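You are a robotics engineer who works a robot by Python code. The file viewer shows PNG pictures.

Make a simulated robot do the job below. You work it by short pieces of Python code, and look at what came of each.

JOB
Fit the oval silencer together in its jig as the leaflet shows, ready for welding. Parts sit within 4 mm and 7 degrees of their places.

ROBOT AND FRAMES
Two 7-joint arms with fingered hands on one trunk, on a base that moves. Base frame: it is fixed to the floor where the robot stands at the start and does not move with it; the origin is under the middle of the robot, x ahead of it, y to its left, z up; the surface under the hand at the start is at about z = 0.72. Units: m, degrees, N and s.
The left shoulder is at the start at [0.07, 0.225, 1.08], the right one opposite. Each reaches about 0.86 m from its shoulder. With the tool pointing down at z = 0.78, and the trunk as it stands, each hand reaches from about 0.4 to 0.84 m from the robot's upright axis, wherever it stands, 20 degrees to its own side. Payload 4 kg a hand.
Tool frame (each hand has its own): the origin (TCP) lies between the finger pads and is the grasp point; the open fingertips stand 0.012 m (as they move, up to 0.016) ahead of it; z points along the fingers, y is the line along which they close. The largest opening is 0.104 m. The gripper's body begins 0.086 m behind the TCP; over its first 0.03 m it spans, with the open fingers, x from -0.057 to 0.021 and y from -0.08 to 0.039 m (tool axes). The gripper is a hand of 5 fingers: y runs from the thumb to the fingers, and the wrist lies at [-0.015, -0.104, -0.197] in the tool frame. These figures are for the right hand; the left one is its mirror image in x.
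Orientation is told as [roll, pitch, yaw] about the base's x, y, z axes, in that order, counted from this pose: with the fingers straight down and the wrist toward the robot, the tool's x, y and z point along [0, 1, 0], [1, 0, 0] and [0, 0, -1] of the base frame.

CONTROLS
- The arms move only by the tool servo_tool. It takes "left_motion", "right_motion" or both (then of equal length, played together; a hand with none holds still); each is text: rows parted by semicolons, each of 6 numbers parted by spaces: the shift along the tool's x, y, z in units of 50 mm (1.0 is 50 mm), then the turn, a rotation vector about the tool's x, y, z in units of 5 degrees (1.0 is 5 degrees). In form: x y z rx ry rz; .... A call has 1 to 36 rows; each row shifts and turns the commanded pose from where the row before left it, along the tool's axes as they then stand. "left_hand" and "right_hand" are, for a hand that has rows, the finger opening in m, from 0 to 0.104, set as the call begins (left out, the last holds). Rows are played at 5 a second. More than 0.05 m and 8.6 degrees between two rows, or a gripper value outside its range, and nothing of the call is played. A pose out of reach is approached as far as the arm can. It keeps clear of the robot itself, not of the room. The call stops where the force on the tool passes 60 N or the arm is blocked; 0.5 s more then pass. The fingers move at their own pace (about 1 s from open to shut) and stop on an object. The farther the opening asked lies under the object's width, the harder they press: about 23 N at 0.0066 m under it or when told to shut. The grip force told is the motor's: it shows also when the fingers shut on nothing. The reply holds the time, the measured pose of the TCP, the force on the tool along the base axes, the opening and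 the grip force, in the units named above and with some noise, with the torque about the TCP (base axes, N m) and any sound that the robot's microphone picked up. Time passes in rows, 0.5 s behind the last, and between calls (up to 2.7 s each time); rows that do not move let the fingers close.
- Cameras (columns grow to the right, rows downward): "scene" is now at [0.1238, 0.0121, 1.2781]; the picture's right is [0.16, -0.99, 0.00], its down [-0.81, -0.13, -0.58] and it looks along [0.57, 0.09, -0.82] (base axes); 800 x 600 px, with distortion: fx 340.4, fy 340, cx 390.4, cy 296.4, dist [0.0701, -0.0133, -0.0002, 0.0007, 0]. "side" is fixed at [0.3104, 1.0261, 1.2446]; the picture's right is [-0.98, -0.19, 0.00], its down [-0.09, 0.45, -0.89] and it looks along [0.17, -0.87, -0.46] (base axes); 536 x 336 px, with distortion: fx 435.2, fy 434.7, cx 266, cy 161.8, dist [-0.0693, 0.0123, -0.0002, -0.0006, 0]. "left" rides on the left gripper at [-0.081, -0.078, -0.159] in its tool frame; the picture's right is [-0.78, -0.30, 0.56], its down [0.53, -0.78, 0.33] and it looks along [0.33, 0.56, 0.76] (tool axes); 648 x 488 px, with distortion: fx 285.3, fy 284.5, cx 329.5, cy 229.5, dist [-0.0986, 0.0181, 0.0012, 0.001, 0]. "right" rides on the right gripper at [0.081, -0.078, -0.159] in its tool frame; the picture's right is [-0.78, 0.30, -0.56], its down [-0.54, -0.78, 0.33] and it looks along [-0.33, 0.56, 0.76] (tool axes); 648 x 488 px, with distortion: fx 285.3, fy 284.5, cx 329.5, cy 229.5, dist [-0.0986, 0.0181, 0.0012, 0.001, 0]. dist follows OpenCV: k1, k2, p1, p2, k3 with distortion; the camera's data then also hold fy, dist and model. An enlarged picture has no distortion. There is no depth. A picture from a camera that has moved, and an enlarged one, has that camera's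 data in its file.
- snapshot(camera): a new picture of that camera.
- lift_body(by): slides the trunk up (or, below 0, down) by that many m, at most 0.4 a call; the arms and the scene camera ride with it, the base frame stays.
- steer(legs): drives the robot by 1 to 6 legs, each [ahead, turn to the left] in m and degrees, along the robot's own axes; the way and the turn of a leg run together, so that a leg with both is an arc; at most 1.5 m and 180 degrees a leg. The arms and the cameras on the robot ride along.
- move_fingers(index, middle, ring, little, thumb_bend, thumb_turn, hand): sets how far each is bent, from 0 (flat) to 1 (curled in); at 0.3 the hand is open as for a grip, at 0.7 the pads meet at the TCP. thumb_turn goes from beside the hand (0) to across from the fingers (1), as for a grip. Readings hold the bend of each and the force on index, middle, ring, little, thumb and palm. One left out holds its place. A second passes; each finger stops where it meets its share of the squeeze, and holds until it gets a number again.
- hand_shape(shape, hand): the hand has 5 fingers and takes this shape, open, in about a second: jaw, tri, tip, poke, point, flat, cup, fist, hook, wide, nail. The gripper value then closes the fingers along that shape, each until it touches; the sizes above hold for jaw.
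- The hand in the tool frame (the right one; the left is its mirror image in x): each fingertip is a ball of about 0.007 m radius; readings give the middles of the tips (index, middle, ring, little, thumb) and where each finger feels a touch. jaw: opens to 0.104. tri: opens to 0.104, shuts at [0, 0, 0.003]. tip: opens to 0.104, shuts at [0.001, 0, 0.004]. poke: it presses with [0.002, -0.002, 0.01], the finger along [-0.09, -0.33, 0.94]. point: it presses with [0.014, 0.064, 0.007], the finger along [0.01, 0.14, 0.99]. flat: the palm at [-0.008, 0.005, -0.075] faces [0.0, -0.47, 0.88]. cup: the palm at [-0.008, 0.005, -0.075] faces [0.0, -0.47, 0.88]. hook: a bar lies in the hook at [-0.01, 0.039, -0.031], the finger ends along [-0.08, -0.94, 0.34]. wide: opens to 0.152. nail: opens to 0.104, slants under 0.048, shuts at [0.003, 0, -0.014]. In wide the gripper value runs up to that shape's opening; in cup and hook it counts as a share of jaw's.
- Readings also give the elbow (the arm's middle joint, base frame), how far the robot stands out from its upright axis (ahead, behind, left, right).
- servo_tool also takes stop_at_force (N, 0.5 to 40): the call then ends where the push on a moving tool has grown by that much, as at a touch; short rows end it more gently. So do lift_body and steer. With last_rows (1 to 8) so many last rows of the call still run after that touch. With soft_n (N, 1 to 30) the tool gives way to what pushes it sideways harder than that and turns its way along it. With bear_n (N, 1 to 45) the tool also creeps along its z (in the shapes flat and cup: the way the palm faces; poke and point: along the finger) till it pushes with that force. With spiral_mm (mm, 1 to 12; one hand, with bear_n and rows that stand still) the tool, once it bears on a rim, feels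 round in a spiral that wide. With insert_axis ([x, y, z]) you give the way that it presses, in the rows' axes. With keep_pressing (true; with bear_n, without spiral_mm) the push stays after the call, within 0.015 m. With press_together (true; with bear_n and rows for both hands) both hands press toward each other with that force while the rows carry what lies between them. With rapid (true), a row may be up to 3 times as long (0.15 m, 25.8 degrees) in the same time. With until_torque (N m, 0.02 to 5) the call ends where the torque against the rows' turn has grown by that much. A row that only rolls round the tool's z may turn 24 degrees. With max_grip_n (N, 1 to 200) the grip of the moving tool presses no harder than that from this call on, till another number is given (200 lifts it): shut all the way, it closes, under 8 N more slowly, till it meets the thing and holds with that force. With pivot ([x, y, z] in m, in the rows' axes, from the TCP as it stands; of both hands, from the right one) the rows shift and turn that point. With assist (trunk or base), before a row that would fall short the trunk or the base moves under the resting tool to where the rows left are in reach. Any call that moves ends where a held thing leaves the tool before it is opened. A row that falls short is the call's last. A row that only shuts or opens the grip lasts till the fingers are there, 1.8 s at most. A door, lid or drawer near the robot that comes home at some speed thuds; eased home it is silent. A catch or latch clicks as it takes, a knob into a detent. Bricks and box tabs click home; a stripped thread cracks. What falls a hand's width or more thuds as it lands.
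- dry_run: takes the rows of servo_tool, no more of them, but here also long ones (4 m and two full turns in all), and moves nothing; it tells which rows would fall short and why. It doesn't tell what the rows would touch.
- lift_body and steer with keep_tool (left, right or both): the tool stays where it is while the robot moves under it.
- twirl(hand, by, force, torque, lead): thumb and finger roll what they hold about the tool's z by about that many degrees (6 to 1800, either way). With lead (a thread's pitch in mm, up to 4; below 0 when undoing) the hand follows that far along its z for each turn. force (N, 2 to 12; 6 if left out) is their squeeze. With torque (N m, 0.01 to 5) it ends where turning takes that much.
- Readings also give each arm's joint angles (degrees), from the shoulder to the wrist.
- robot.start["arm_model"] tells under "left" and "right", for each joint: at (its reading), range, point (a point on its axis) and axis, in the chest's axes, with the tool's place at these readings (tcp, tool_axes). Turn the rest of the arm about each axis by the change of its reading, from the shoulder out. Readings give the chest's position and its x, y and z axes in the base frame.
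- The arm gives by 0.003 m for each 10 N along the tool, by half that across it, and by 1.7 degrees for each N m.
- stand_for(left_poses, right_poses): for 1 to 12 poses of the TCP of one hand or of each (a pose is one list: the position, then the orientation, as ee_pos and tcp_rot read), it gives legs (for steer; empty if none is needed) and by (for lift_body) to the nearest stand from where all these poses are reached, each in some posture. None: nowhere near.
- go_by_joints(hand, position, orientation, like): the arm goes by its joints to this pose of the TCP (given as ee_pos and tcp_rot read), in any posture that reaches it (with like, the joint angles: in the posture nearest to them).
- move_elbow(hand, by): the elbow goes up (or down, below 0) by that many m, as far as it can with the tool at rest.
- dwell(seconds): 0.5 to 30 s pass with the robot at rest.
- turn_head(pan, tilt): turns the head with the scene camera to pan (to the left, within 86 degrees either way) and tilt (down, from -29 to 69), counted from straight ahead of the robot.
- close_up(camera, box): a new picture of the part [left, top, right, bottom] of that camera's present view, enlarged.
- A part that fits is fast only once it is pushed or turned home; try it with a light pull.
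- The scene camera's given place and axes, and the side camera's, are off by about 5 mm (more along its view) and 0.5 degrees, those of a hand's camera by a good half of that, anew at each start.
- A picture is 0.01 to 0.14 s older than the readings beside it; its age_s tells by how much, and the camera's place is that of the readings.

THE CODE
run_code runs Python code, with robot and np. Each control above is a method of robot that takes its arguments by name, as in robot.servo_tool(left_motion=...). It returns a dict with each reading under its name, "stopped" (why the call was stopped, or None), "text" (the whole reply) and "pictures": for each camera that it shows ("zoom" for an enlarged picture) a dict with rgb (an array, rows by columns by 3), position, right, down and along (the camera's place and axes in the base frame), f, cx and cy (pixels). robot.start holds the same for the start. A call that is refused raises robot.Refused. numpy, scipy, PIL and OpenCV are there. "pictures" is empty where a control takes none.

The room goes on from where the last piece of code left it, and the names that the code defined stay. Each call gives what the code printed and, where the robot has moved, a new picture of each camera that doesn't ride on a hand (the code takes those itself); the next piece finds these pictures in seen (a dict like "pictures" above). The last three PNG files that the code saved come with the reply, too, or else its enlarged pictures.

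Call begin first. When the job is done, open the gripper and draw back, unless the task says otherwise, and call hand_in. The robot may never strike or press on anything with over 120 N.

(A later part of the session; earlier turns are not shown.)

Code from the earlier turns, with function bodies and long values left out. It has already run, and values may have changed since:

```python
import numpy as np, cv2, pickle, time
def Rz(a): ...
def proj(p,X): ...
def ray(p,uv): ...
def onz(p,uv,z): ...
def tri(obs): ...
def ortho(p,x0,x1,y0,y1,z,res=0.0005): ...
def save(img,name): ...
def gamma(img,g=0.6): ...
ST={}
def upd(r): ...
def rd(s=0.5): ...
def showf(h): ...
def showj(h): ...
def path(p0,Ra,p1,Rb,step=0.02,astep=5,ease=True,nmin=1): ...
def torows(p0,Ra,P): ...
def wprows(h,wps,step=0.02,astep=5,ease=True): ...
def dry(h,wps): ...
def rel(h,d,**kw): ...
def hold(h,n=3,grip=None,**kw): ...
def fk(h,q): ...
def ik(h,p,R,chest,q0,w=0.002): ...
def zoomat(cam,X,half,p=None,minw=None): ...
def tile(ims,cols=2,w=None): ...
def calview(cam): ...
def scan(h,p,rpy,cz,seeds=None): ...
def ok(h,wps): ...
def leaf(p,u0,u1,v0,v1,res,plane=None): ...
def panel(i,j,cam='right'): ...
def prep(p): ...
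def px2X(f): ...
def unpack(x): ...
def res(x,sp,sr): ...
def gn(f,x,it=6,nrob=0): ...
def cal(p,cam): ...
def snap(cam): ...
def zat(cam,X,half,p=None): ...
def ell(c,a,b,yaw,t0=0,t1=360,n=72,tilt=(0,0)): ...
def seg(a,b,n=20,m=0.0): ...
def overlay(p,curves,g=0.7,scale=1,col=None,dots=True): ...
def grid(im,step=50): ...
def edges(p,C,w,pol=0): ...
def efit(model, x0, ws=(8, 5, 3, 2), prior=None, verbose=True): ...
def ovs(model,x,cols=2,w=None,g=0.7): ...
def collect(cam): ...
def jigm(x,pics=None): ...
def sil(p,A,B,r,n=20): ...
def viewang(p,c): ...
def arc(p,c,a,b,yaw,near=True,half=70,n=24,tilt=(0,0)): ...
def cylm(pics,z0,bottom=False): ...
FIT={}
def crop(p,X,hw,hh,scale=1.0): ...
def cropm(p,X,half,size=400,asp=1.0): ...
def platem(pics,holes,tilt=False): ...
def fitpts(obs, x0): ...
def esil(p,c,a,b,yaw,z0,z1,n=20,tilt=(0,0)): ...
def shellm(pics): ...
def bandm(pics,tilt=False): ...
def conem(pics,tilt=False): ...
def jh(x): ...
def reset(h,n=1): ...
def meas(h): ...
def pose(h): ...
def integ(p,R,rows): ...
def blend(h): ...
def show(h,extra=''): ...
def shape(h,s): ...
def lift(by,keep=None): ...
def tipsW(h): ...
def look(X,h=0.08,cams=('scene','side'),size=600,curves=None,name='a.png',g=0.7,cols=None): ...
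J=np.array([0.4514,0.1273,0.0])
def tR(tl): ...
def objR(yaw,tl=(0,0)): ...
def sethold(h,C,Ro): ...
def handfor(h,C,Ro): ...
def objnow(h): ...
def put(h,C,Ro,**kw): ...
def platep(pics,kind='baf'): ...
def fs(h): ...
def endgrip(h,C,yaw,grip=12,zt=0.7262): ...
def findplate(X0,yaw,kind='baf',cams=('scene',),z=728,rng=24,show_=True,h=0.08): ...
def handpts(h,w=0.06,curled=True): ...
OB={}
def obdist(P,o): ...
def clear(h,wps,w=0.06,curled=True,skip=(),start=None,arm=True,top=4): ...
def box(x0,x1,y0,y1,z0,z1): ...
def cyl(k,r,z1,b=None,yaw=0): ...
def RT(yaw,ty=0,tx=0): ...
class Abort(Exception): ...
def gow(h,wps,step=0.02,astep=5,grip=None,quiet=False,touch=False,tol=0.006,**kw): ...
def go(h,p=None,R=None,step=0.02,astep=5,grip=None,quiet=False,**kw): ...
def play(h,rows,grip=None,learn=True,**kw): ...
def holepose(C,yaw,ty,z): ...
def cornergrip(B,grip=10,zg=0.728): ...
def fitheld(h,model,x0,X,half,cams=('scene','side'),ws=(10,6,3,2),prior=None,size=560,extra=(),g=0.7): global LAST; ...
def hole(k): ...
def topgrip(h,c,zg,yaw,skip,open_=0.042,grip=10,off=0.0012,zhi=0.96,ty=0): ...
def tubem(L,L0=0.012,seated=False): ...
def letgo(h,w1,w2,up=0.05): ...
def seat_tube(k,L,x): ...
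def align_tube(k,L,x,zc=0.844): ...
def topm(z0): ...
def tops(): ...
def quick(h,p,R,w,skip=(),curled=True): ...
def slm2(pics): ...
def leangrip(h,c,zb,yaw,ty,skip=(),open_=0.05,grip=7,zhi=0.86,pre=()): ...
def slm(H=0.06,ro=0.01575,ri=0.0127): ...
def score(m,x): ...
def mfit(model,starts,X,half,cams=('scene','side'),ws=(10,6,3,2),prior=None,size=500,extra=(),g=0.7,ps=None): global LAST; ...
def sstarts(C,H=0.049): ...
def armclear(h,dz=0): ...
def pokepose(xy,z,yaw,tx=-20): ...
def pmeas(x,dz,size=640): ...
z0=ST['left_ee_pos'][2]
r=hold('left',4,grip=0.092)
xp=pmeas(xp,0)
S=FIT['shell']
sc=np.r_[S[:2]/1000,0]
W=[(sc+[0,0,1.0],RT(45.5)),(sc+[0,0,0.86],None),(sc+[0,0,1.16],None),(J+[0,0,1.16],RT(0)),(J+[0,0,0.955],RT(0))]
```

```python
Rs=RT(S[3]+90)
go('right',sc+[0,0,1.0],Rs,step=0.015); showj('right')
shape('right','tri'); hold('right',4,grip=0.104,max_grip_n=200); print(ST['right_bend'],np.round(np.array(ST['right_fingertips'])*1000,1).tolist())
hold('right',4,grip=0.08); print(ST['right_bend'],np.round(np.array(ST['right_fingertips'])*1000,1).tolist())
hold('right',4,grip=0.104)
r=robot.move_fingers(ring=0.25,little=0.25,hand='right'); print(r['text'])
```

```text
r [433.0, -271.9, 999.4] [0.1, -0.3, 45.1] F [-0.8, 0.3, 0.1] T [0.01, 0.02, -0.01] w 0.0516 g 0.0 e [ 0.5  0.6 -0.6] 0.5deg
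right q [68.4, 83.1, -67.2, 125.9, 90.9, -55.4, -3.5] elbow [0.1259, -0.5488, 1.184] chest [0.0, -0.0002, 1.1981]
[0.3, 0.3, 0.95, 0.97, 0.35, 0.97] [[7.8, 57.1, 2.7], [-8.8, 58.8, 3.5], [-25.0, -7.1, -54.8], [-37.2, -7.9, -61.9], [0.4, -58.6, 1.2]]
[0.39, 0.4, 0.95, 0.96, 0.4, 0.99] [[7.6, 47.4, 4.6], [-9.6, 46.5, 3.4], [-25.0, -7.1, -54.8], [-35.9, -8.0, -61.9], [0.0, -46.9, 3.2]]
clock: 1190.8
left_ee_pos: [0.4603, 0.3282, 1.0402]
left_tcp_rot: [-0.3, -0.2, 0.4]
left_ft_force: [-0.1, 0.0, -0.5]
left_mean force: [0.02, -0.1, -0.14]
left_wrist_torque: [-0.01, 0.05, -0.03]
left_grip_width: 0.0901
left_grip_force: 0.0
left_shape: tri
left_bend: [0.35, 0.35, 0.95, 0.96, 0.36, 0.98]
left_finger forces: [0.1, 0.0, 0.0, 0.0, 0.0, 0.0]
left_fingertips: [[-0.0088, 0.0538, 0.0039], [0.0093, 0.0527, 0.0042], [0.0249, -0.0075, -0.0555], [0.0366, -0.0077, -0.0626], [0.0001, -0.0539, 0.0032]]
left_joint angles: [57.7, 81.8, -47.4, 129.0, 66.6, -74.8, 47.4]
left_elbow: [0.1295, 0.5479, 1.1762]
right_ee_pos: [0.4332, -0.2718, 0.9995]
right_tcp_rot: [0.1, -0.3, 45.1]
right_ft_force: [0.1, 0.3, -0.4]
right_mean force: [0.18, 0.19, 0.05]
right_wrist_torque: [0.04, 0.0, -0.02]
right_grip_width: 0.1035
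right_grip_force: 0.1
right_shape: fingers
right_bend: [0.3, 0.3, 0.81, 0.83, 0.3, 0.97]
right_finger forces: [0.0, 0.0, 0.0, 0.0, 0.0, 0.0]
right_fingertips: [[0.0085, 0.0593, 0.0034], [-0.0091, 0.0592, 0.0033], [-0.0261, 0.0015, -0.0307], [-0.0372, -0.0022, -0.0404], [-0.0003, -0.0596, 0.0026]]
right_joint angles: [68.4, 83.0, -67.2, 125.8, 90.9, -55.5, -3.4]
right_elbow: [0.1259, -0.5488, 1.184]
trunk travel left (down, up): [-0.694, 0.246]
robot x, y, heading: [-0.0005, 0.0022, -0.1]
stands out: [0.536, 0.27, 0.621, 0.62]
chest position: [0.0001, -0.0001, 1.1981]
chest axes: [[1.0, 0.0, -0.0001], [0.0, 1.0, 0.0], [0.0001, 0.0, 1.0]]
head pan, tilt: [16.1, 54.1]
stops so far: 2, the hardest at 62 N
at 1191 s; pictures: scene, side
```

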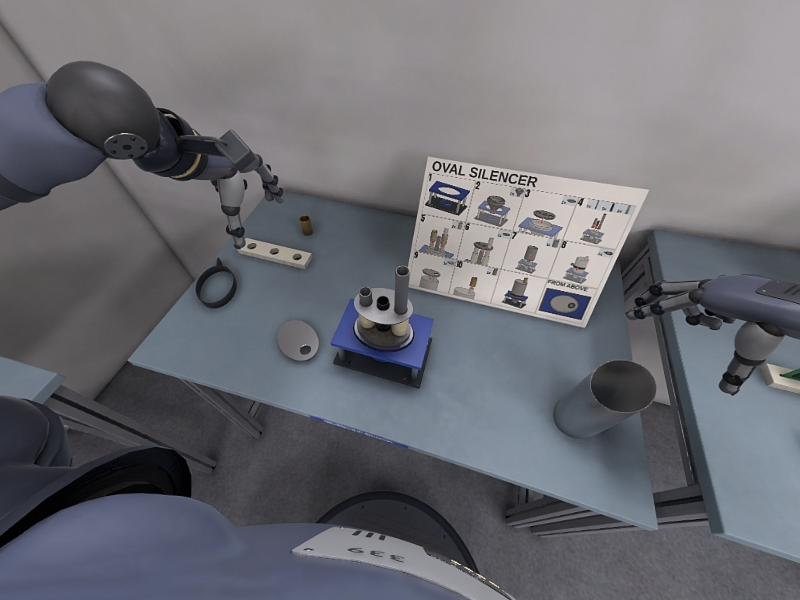

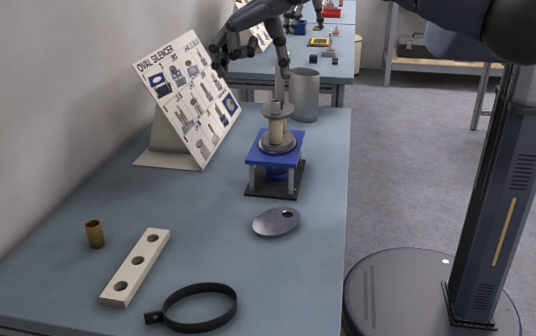

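```python
def mf(h,wait=1.0,**kw):
    r=robot.move_fingers(hand=h,**kw); rd(wait)
    print(ST[h+'_shape'],ST[h+'_bend'],'ff',ST[h+'_finger forces'],'g',ST[h+'_grip_force'],np.round(np.array(ST[h+'_fingertips'])*1000,1).tolist())
for i in range(3):
    rd(1.5); print(ST['right_bend'],np.round(np.array(ST['right_fingertips'])*1000,1).tolist())
rel('right',[0,0,-0.02],step=0.01); print(ST['right_shape'],ST['right_bend'])
ps=look(sc+[0,0,1.0],0.11,cams=('scene','right'))
```

```text
[0.3, 0.3, 0.52, 0.65, 0.33, 0.97] [[8.5, 59.3, 3.4], [-9.1, 59.2, 3.3], [-26.5, 35.4, -8.3], [-39.0, 23.4, -23.5], [0.6, -59.5, 2.4]]
[0.3, 0.3, 0.34, 0.49, 0.33, 0.97] [[8.5, 59.3, 3.4], [-9.1, 59.2, 3.3], [-28.7, 55.5, 0.2], [-41.3, 38.4, -17.0], [0.6, -59.5, 2.4]]
[0.3, 0.3, 0.25, 0.27, 0.3, 0.97] [[8.5, 59.3, 3.4], [-9.1, 59.2, 3.3], [-29.0, 65.7, -2.5], [-43.7, 59.8, -21.3], [0.4, -59.7, 1.6]]
r [433.1, -271.4, 979.8] [0.1, 0.0, 45.5] F [-0.2, -0.6, 1.5] T [0.02, -0.02, -0.01] w 0.1036 g 0.1 e [ 0.5  1.  -0.1] 0.1deg
fingers [0.3, 0.3, 0.25, 0.27, 0.29, 0.97]
at 1196 s; pictures: scene, side, a.png
```

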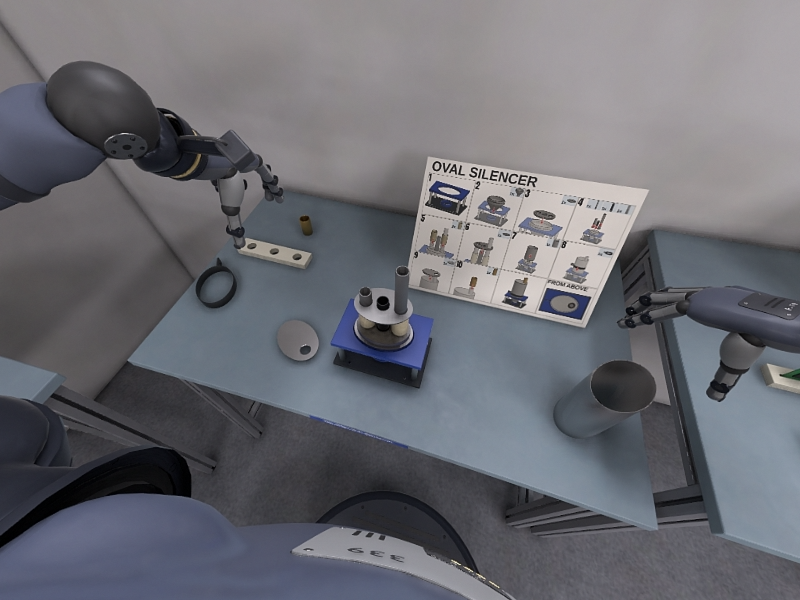

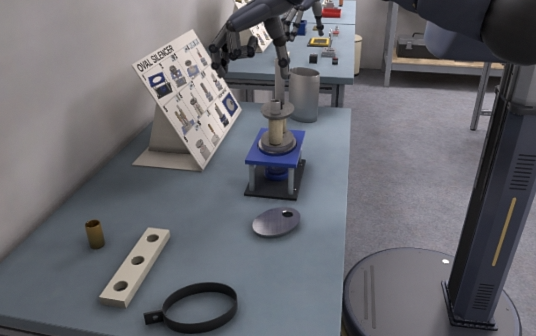

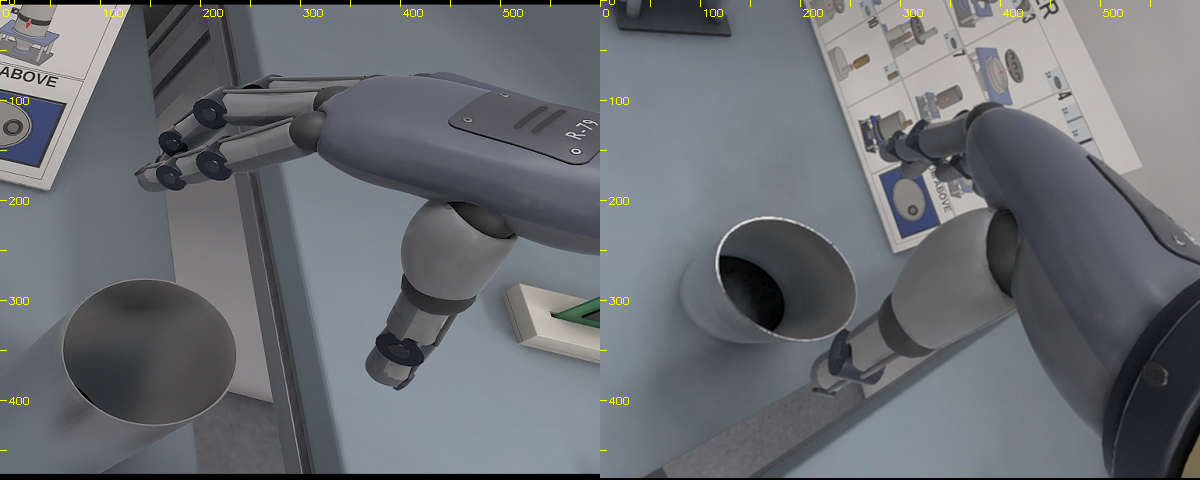

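```python
S2=mfit(shellm,[S],sc+[0,0,0.82],0.11,prior=[50,50,1,50,.01,.01,.01]); print(S2)
sc=np.r_[S2[:2]/1000,0]; Rs=RT(S2[3]+90)
W=[(sc+[0,0,0.93],Rs),(sc+[0,0,0.857],None)]
assert ok('right',W)
go('right',sc+[0,0,0.93],Rs,step=0.01); go('right',sc+[0,0,0.89],Rs,step=0.008,stop_at_force=4); showj('right'); armclear('right')
go('right',sc+[0,0,0.857],Rs,step=0.004,stop_at_force=3); showj('right'); armclear('right')
print(np.round(tipsW('right')*1000,1))
mf('right',index=0.35,middle=0.35,thumb_bend=0.35)
ps=look(sc+[0,0,0.86],0.09,cams=('scene','right'),name='b.png')
```

```text
fit [ 432.82 -272.71  871.32  -44.08   55.06   38.78   -0.43] | sc 9/24 0.71, sc 1/20 0.83, sc 0/20 -1.00, sc 23/24 0.30, si 18/24 0.19, si 14/20 0.58, si 3/20 0.84, si 21/24 0.25
[ 432.821  -272.7137  871.319   -44.0802   55.0589   38.7832   -0.4332]
r [433.6, -272.4, 930.5] [0.1, 0.0, 45.5] F [-0.4, -0.5, 0.7] T [-0.01, -0.01, -0.01] w 0.1035 g 0.0 e [0.8 0.3 0.5] 0.4deg
r [434.0, -272.6, 891.1] [0.2, 0.0, 46.0] F [-0.1, -0.3, -0.1] T [0.01, -0.01, -0.02] w 0.1035 g 0.1 e [1.2 0.1 1.1] 0.2deg
right q [55.8, 80.1, -74.7, 121.6, 78.9, -40.5, -5.5] elbow [0.1348, -0.5468, 1.1615] chest [0.0002, -0.0002, 1.1981]
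arm [('shell', 178), ('benchR', 220)]
r [432.8, -271.9, 856.6] [0.0, 0.0, 45.9] F [-0.2, 0.0, 0.7] T [0.0, 0.0, 0.0] w 0.1035 g 0.0 e [-0.   0.8 -0.4] 0.0deg
right q [55.0, 78.4, -79.6, 119.1, 75.2, -35.7, -5.2] elbow [0.1431, -0.5444, 1.1519] chest [0.0, 0.0013, 1.1986]
arm [('shell', 146), ('benchR', 187)]
[[ 468.  -224.1  853.6]
 [ 480.5 -236.4  853.7]
 [ 499.4 -245.6  859.5]
 [ 505.6 -260.7  876.9]
 [ 391.  -315.2  855.4]]
fingers [0.3, 0.35, 0.25, 0.26, 0.36, 0.97] ff [0.1, 0.1, 0.0, 0.1, 0.1, 0.0] g 0.1 [[7.0, 58.5, 3.4], [-10.6, 51.7, 4.4], [-29.0, 65.7, -2.5], [-44.2, 60.2, -21.2], [0.8, -52.7, 2.9]]
at 1204 s; pictures: scene, side, a.png, b.png
```

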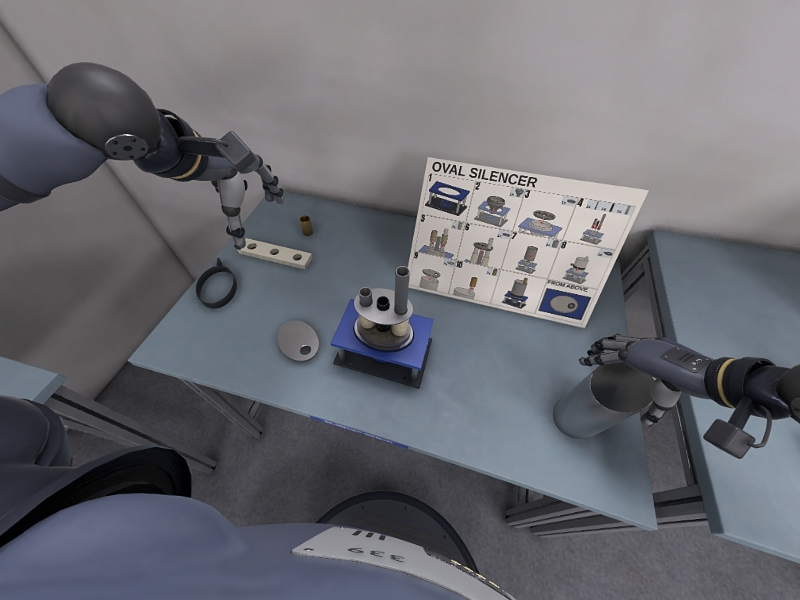

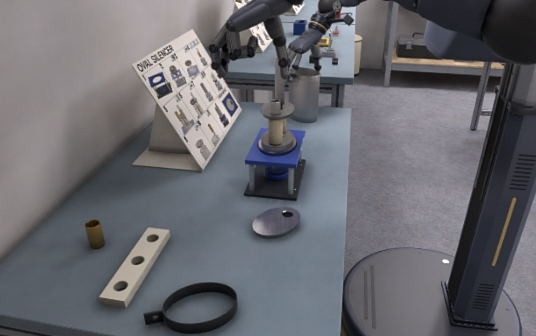

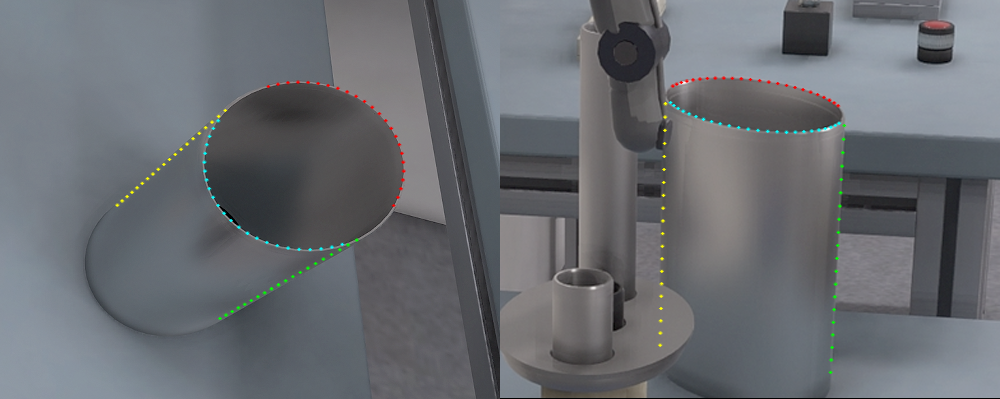

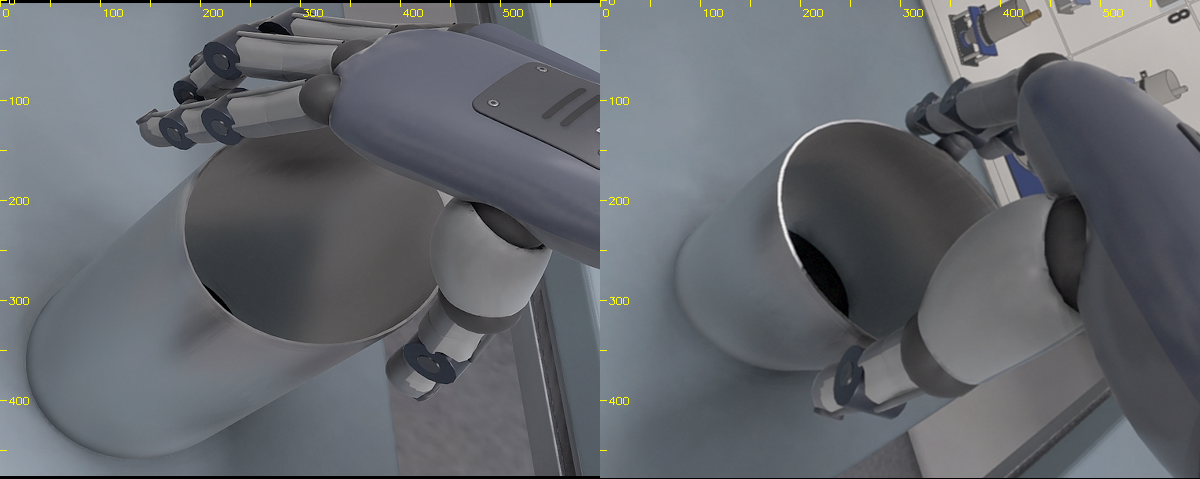

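```python
rd(1.5); print(ST['right_bend'])
mf('right',wait=1.5,index=0.37,middle=0.37,thumb_bend=0.37)
```

```text
[0.3, 0.35, 0.25, 0.26, 0.36, 0.97]
fingers [0.3, 0.37, 0.25, 0.26, 0.4, 0.97] ff [0.0, 0.0, 0.1, 0.0, 0.1, 0.1] g 0.0 [[5.8, 59.4, 2.7], [-11.0, 51.2, 3.7], [-29.0, 65.7, -2.5], [-44.2, 60.2, -21.2], [1.7, -51.1, 3.0]]
at 1208 s; pictures: scene, side
```

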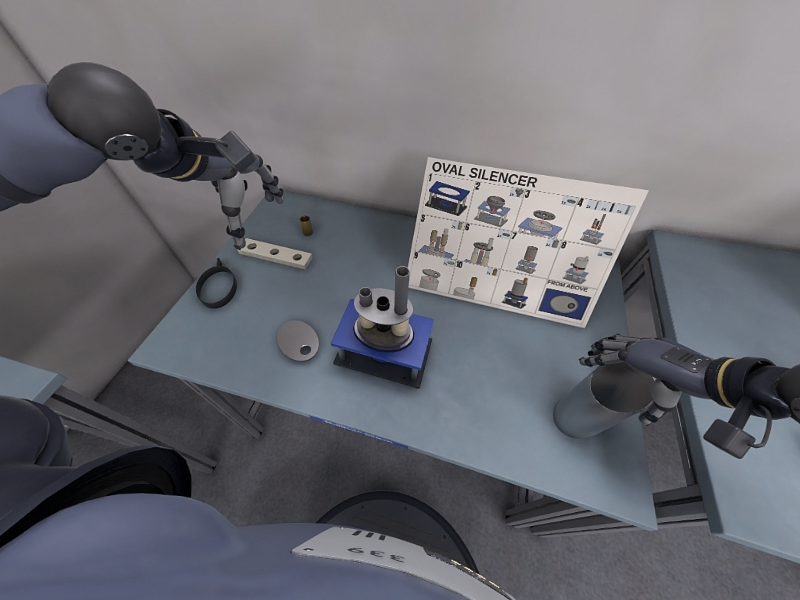

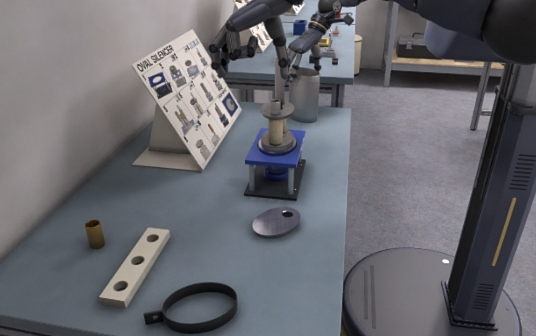

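```python
go('right',sc+[0,0,0.91],Rs,step=0.006,stop_at_force=3)
for b in (0.42,0.5):
    mf('right',wait=1.5,index=b)
mf('right',wait=2,index=0.33,middle=0.33,thumb_bend=0.33)
```

```text
r [432.8, -272.9, 909.7] [0.0, 0.0, 45.9] F [0.2, 0.1, 0.3] T [0.03, -0.03, -0.01] w 0.0864 g 0.1 e [-0.  -0.2 -0.3] 0.0deg
fingers [0.42, 0.37, 0.25, 0.26, 0.38, 0.97] ff [0.1, 0.0, 0.1, 0.1, 0.1, 0.1] g 0.1 [[5.8, 42.6, 4.3], [-11.0, 51.2, 3.7], [-29.0, 65.7, -2.5], [-44.2, 60.2, -21.2], [1.9, -51.7, 3.3]]
fingers [0.5, 0.37, 0.25, 0.26, 0.37, 0.97] ff [0.1, 0.0, 0.0, 0.0, 0.0, 0.1] g 0.0 [[5.2, 32.3, 3.3], [-11.0, 51.2, 3.7], [-29.0, 65.7, -2.5], [-44.2, 60.2, -21.2], [1.9, -51.7, 3.3]]
fingers [0.33, 0.33, 0.25, 0.26, 0.34, 0.97] ff [0.1, 0.0, 0.0, 0.1, 0.0, 0.0] g 0.0 [[6.7, 55.2, 3.5], [-10.8, 55.6, 4.5], [-29.0, 65.7, -2.5], [-44.2, 60.2, -21.2], [0.4, -56.7, 3.6]]
at 1219 s; pictures: scene, side
```

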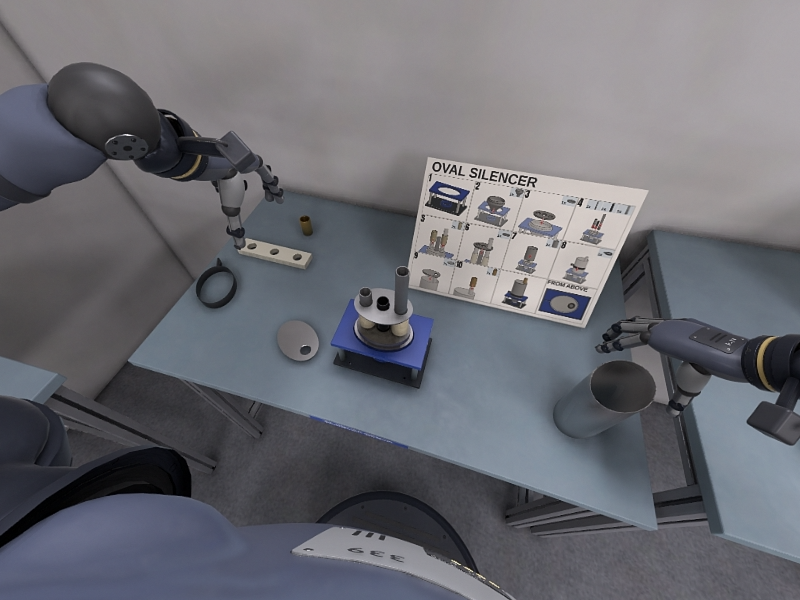

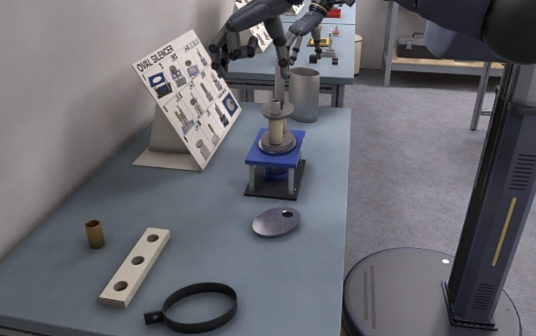

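```python
r=robot.move_fingers(hand='right',index=0.52,middle=0.52,thumb_bend=0.52); print(r['right_bend'],r['stopped'])
for i in range(2): rd(1.0); print(ST['right_bend'])
mf('right',wait=2,index=0.34,middle=0.34,thumb_bend=0.34)
```

```text
[0.44, 0.52, 0.25, 0.26, 0.5, 0.97] None
[0.52, 0.52, 0.25, 0.26, 0.49, 0.97]
[0.52, 0.52, 0.25, 0.26, 0.49, 0.97]
fingers [0.32, 0.34, 0.25, 0.26, 0.34, 0.97] ff [0.0, 0.0, 0.0, 0.1, 0.1, 0.0] g 0.0 [[6.0, 55.9, 4.0], [-11.2, 53.8, 4.1], [-29.0, 65.7, -2.5], [-44.2, 60.2, -21.2], [1.0, -53.7, 2.9]]
at 1225 s; pictures: scene, side
```

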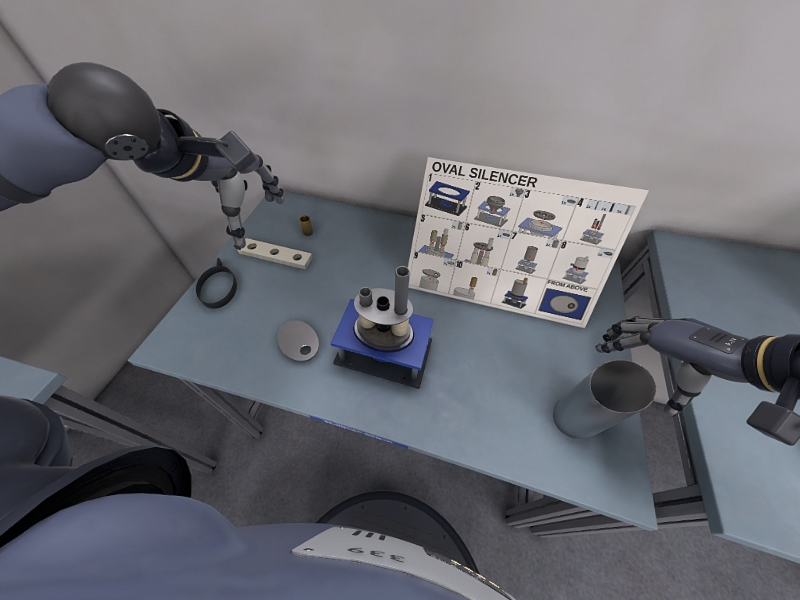

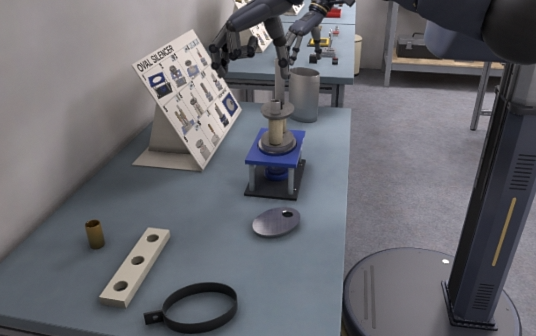

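```python
pg=sc+Rs[:,0]*0.001
go('right',pg+[0,0,0.885],Rs,step=0.006,stop_at_force=3); go('right',pg+[0,0,0.857],Rs,step=0.004,stop_at_force=3)
mf('right',wait=0.7,index=0.375); mf('right',wait=0.7,middle=0.37,thumb_bend=0.37)
mf('right',wait=2,index=0.55,middle=0.55,thumb_bend=0.55); fs('right'); show('right')
ps=look(sc+[0,0,0.82],0.11,cams=('scene','side','right'),name='b.png')
```

```text
r [431.5, -272.0, 884.5] [0.0, 0.0, 45.9] F [0.2, 0.3, -0.6] T [-0.04, 0.0, 0.0] w 0.0955 g 0.1 e [-0.6  0.  -0.5] 0.0deg
r [431.8, -272.3, 858.5] [0.1, 0.0, 45.9] F [0.2, 0.0, 1.8] T [0.01, 0.01, 0.01] w 0.0955 g 0.1 e [-0.3 -0.3  1.5] 0.1deg
fingers [0.37, 0.34, 0.25, 0.26, 0.34, 0.97] ff [0.0, 0.0, 0.0, 0.0, 0.0, 0.0] g 0.1 [[6.3, 49.8, 4.1], [-11.2, 53.8, 4.1], [-29.0, 65.7, -2.5], [-44.2, 60.2, -21.2], [1.0, -54.9, 2.9]]
fingers [0.37, 0.37, 0.25, 0.26, 0.38, 0.97] ff [0.1, 0.0, 0.1, 0.0, 0.0, 0.1] g 0.1 [[6.3, 49.8, 4.1], [-11.4, 49.7, 3.5], [-29.0, 65.7, -2.5], [-44.2, 60.2, -21.2], [2.3, -51.2, 2.7]]
fingers [0.41, 0.41, 0.25, 0.26, 0.54, 0.96] ff [9.7, 8.6, 0.1, 0.0, 19.9, 0.1] g 18.8 [[7.1, 45.1, 3.8], [-12.0, 44.1, 4.7], [-29.0, 65.7, -2.5], [-44.2, 60.2, -21.2], [5.5, -42.7, 2.9]]
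   z858.4 F [-0.54, -1.22, -0.01] w 0.0729 ff [9.7, 8.6, 19.9] tips [[7.1, 45.1, 3.8], [-12.0, 44.1, 4.7], [5.5, -42.7, 2.9]] touch [[6.2, 40.5, 4.3], [-12.1, 39.7, 3.6], [5.1, -38.9, 2.9]]
r [431.7, -272.8, 858.4] [0.1, -0.1, 45.9] F [-1.0, -0.6, 0.6] T [0.03, -0.03, 0.05] w 0.0729 g 18.8
at 1236 s; pictures: scene, side, b.png
```

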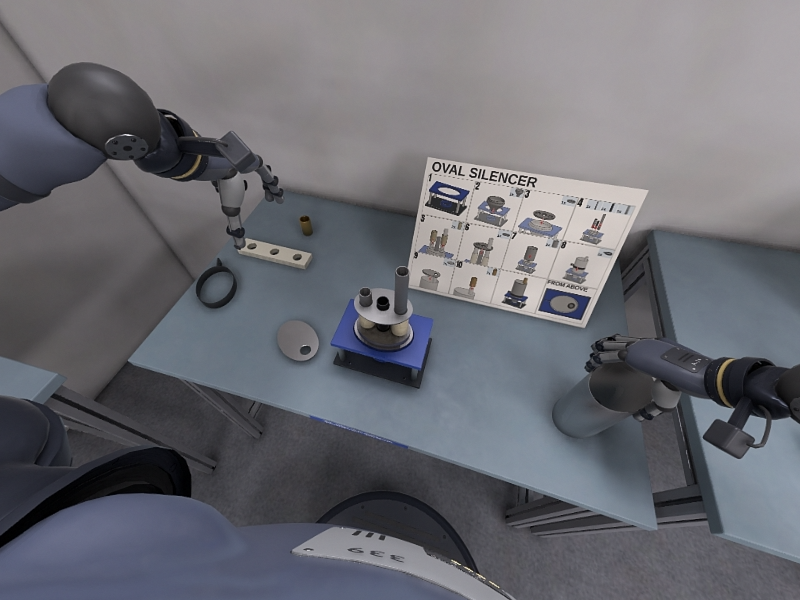

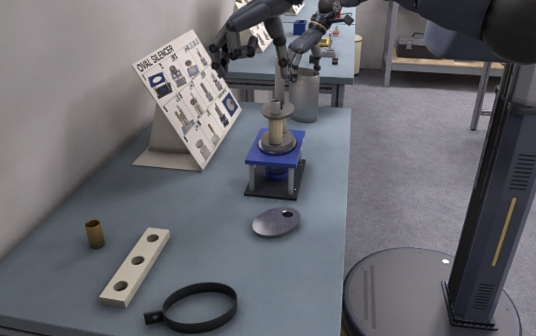

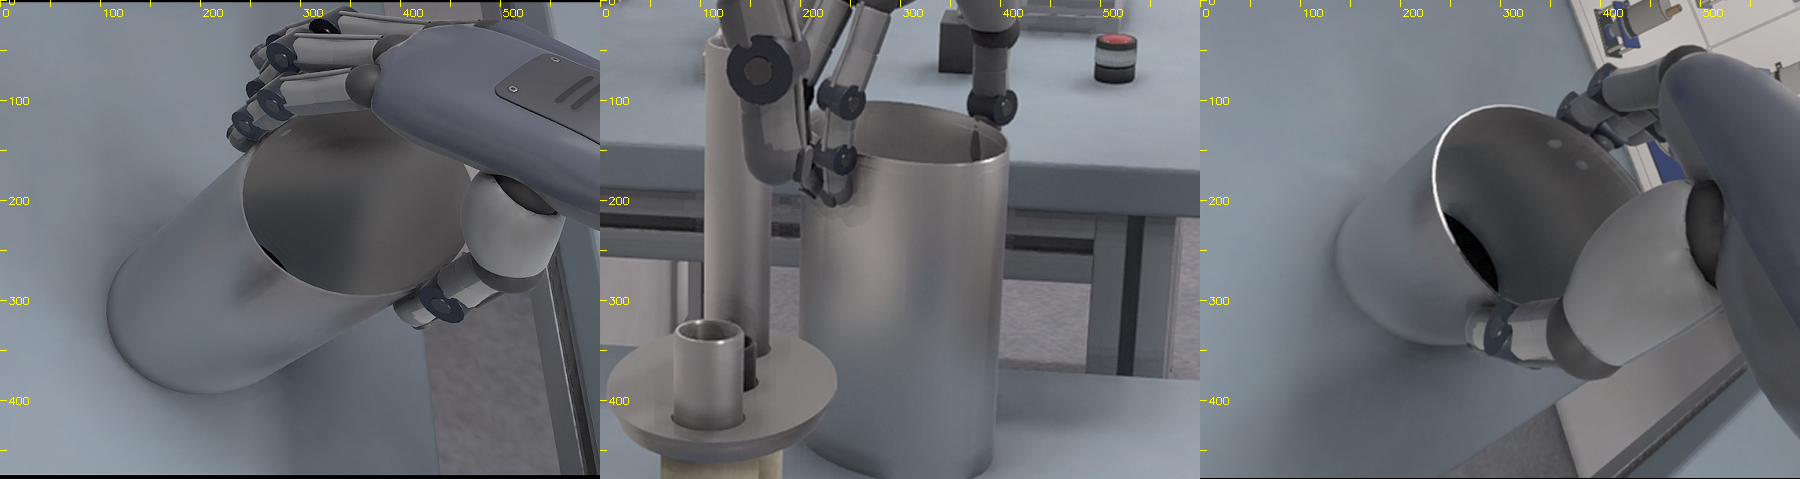

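```python
def shm(pics):   # top centre, yaw, tilt ; 150 tall
    def m(x):
        C=x[:3]/1000; tl=x[4:6]; u=tR(tl)[:,2]; Cb=C-u*0.150; M=[]; a,b=0.056,0.040
        Rm=tR(tl)@Rz(x[3])
        for p in pics:
            M.append((p,arc(p,C,a-0.0012,b-0.0012,x[3],False,70,tilt=tl)))
            M.append((p,arc(p,C,a-0.0012,b-0.0012,x[3],True,60,tilt=tl)))
            M.append((p,arc(p,Cb,a-0.0003,b-0.0003,x[3],True,75,tilt=tl)))
            e=Rm.T@(np.array(p['position'])-(C+Cb)/2); ex,ey=e[0]/a,e[1]/b; d=np.hypot(ex,ey); t0=np.arctan2(ey,ex); dt=np.arccos(1/d)
            for t in (t0+dt,t0-dt):
                o=Rm@np.array([a*np.cos(t),b*np.sin(t),0]); M.append((p,seg(C+o-u*0.006,Cb+o+u*0.006,26)))
        return M
    return m
rel('right',[0,0,0.006],step=0.0015,learn=False); rd(1.5); fs('right'); rd(2); fs('right')
xs=mfit(shm,[np.r_[S2[0]+a,S2[1]+b,877,S2[3],0,0] for a,b in ((0,0),(2,2),(-2,-2))],sc+[0,0,0.80],0.11,cams=('scene','side','right'),size=640); print(xs)
```

```text
r [432.4, -272.8, 860.6] [0.1, 0.1, 45.9] F [0.6, 0.5, -7.1] T [-0.03, 0.01, -0.03] w 0.0729 g 19.2 e [ 0.3 -0.8 -2.5] 0.1deg
   z860.4 F [0.22, 0.0, -6.83] w 0.0729 ff [10.3, 8.7, 19.0] tips [[7.1, 45.1, 3.8], [-12.1, 45.2, 6.0], [5.5, -42.7, 2.9]] touch [[5.9, 41.0, 4.0], [-11.7, 40.6, 5.2], [5.0, -37.8, 2.1]]
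   z860.4 F [0.03, 0.15, -6.68] w 0.0729 ff [10.3, 8.6, 19.0] tips [[7.1, 45.1, 3.8], [-12.1, 45.2, 6.0], [5.5, -42.7, 2.9]] touch [[5.5, 41.1, 3.5], [-11.8, 39.3, 4.9], [5.1, -37.2, 3.1]]
fit [ 434.2  -271.83  874.13  -46.16    0.99    1.07] | sc 2/24 0.25, sc 21/24 0.34, sc 15/24 0.62, sc 19/26 0.11, sc 12/26 0.49, si 16/24 0.17, si 14/24 0.23, si 16/24 0.47, si 20/26 0.31, si 4/26 0.12, ri 4/24 0.27, ri 2/24 0.61, ri 2/24 0.40, ri 3/26 0.51, ri 6/26 0.41
[ 434.2027 -271.8302  874.1345  -46.1611    0.9905    1.0702]
at 1241 s; pictures: scene, side, a.png
```

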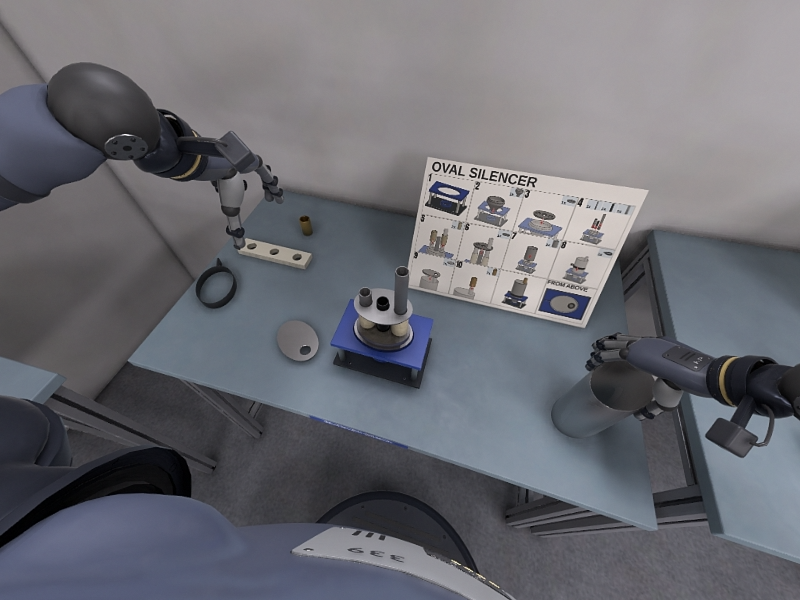

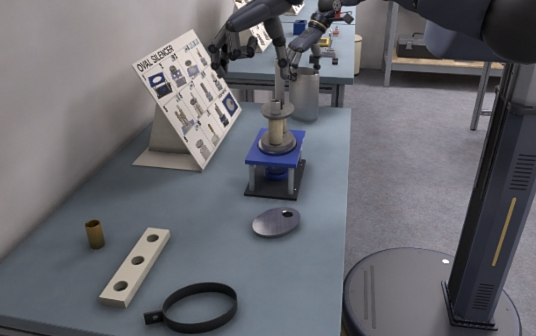

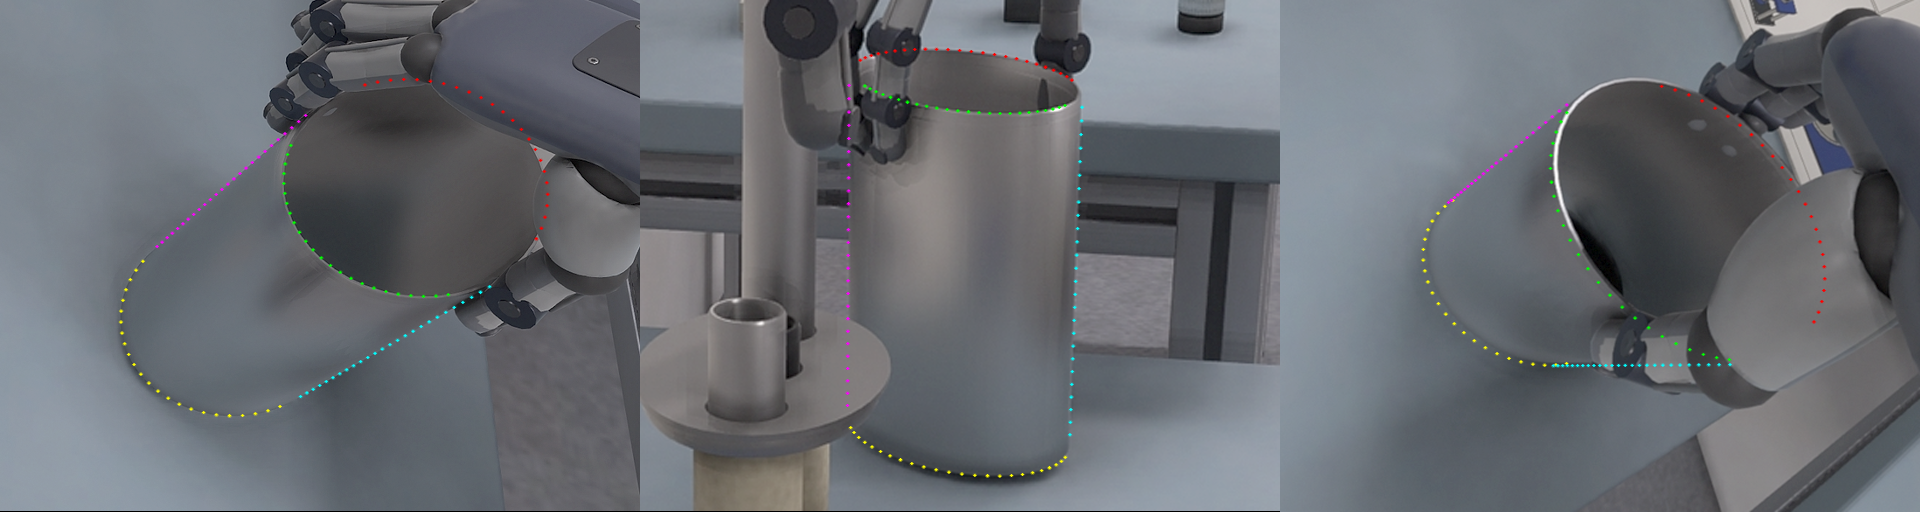

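```python
for i in range(12):
    rel('right',[0,0,-0.001],step=0.001,learn=False,quiet=True,tol=0.02); rd(0.5)
    F=ST['right_mean force']; print(i,'z %.1f'%(ST['right_ee_pos'][2]*1000),F,ST['right_finger forces'])
    if F[2]>14: break
```

```text
0 z 860.3 [0.16, 0.2, -6.92] [10.3, 8.6, 0.1, 0.0, 19.0, 0.0]
1 z 859.4 [-0.05, 0.18, -6.83] [10.2, 8.6, 0.1, 0.1, 19.0, 0.0]
2 z 857.6 [0.22, 0.21, -6.25] [10.4, 8.7, 0.1, 0.0, 18.9, 0.0]
3 z 857.2 [-0.26, -0.08, -4.43] [10.3, 8.6, 0.1, 0.0, 19.2, 0.0]
4 z 857.0 [0.6, 0.72, -3.24] [10.6, 9.6, 0.0, 0.0, 18.8, 0.0]
5 z 856.8 [-0.33, 0.18, 0.0] [10.1, 9.2, 0.0, 0.1, 19.3, 0.0]
6 z 857.8 [-0.72, -0.65, 2.6] [9.9, 9.0, 0.1, 0.0, 19.5, 0.0]
7 z 857.7 [-0.55, -0.6, 4.41] [9.8, 8.8, 0.0, 0.1, 19.6, 0.0]
8 z 857.7 [1.0, -0.25, 4.55] [10.2, 9.4, 0.0, 0.0, 19.1, 0.0]
9 z 857.5 [0.1, -0.65, 6.48] [9.8, 8.9, 0.0, 0.0, 19.5, 0.1]
10 z 857.3 [-1.01, -1.44, 7.9] [9.4, 8.7, 0.1, 0.0, 19.8, 0.0]
11 z 855.5 [-1.73, -1.92, 10.38] [9.3, 8.4, 0.0, 0.0, 20.0, 0.1]
at 1252 s; pictures: scene, side
```

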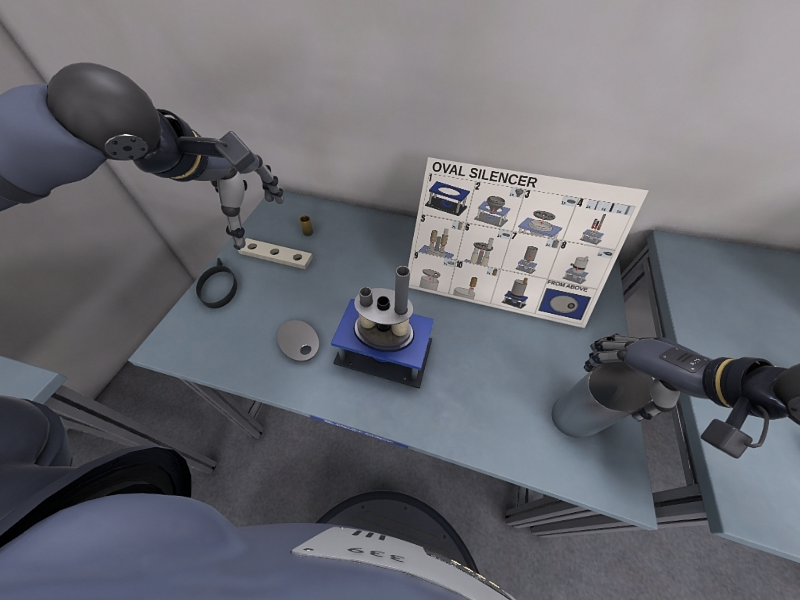

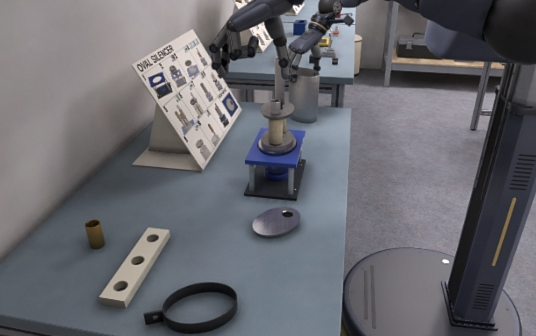

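```python
for i in range(5):
    rel('right',[0,0,-0.001],step=0.001,learn=False,quiet=True,tol=0.02); rd(0.7)
    F=ST['right_mean force']; print(i,'z %.1f'%(ST['right_ee_pos'][2]*1000),F,ST['right_finger forces'])
    if F[2]>16: break
rel('right',[0,0,0.022],step=0.002,learn=False,tol=0.02); rd(1.5); fs('right')
z=ST['right_ee_pos'][2]*1000
xs=mfit(shm,[np.r_[S2[0]+a,S2[1]+b,z+14+c,S2[3],0,0] for a,b,c in ((0,0,0),(2,2,0),(-2,-2,0),(1,1,3))],sc+[0,0,0.80],0.11,cams=('scene','side'),extra=('right',),size=640); print(xs,z)
```

```text
0 z 855.3 [-1.89, -2.38, 12.36] [9.2, 8.5, 0.1, 0.1, 20.8, 0.1]
1 z 855.2 [-1.89, -2.76, 14.13] [9.1, 8.5, 0.0, 0.0, 21.2, 0.0]
2 z 855.0 [-2.42, -3.09, 15.86] [9.2, 8.6, 0.0, 0.0, 21.9, 0.0]
3 z 855.0 [-3.02, -3.54, 17.83] [9.1, 8.6, 0.0, 0.1, 22.4, 0.1]
r [432.8, -273.3, 869.1] [0.2, 0.1, 45.9] F [0.1, 0.3, -5.8] T [-0.01, 0.03, -0.01] w 0.0729 g 18.5 e [ 0.7 -1.3 -0. ] 0.2deg
   z868.7 F [-0.13, -0.01, -6.89] w 0.0729 ff [10.4, 8.5, 18.7] tips [[7.1, 45.1, 3.8], [-11.9, 43.9, 4.8], [5.5, -42.7, 2.9]] touch [[7.4, 41.5, 3.9], [-10.7, 39.8, 5.3], [4.9, -38.0, 3.1]]
fit [ 434.12 -271.99  882.95  -46.81    1.07    1.11] | sc 3/24 0.10, sc 20/24 0.20, sc 16/24 0.25, sc 16/26 0.18, sc 17/26 0.37, si 16/24 0.34, si 18/24 0.19, si 16/24 0.16, si 21/26 0.32, si 13/26 0.57
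[ 434.123  -271.9881  882.9461  -46.8102    1.0724    1.1122] 868.7
at 1260 s; pictures: scene, side, a.png
```

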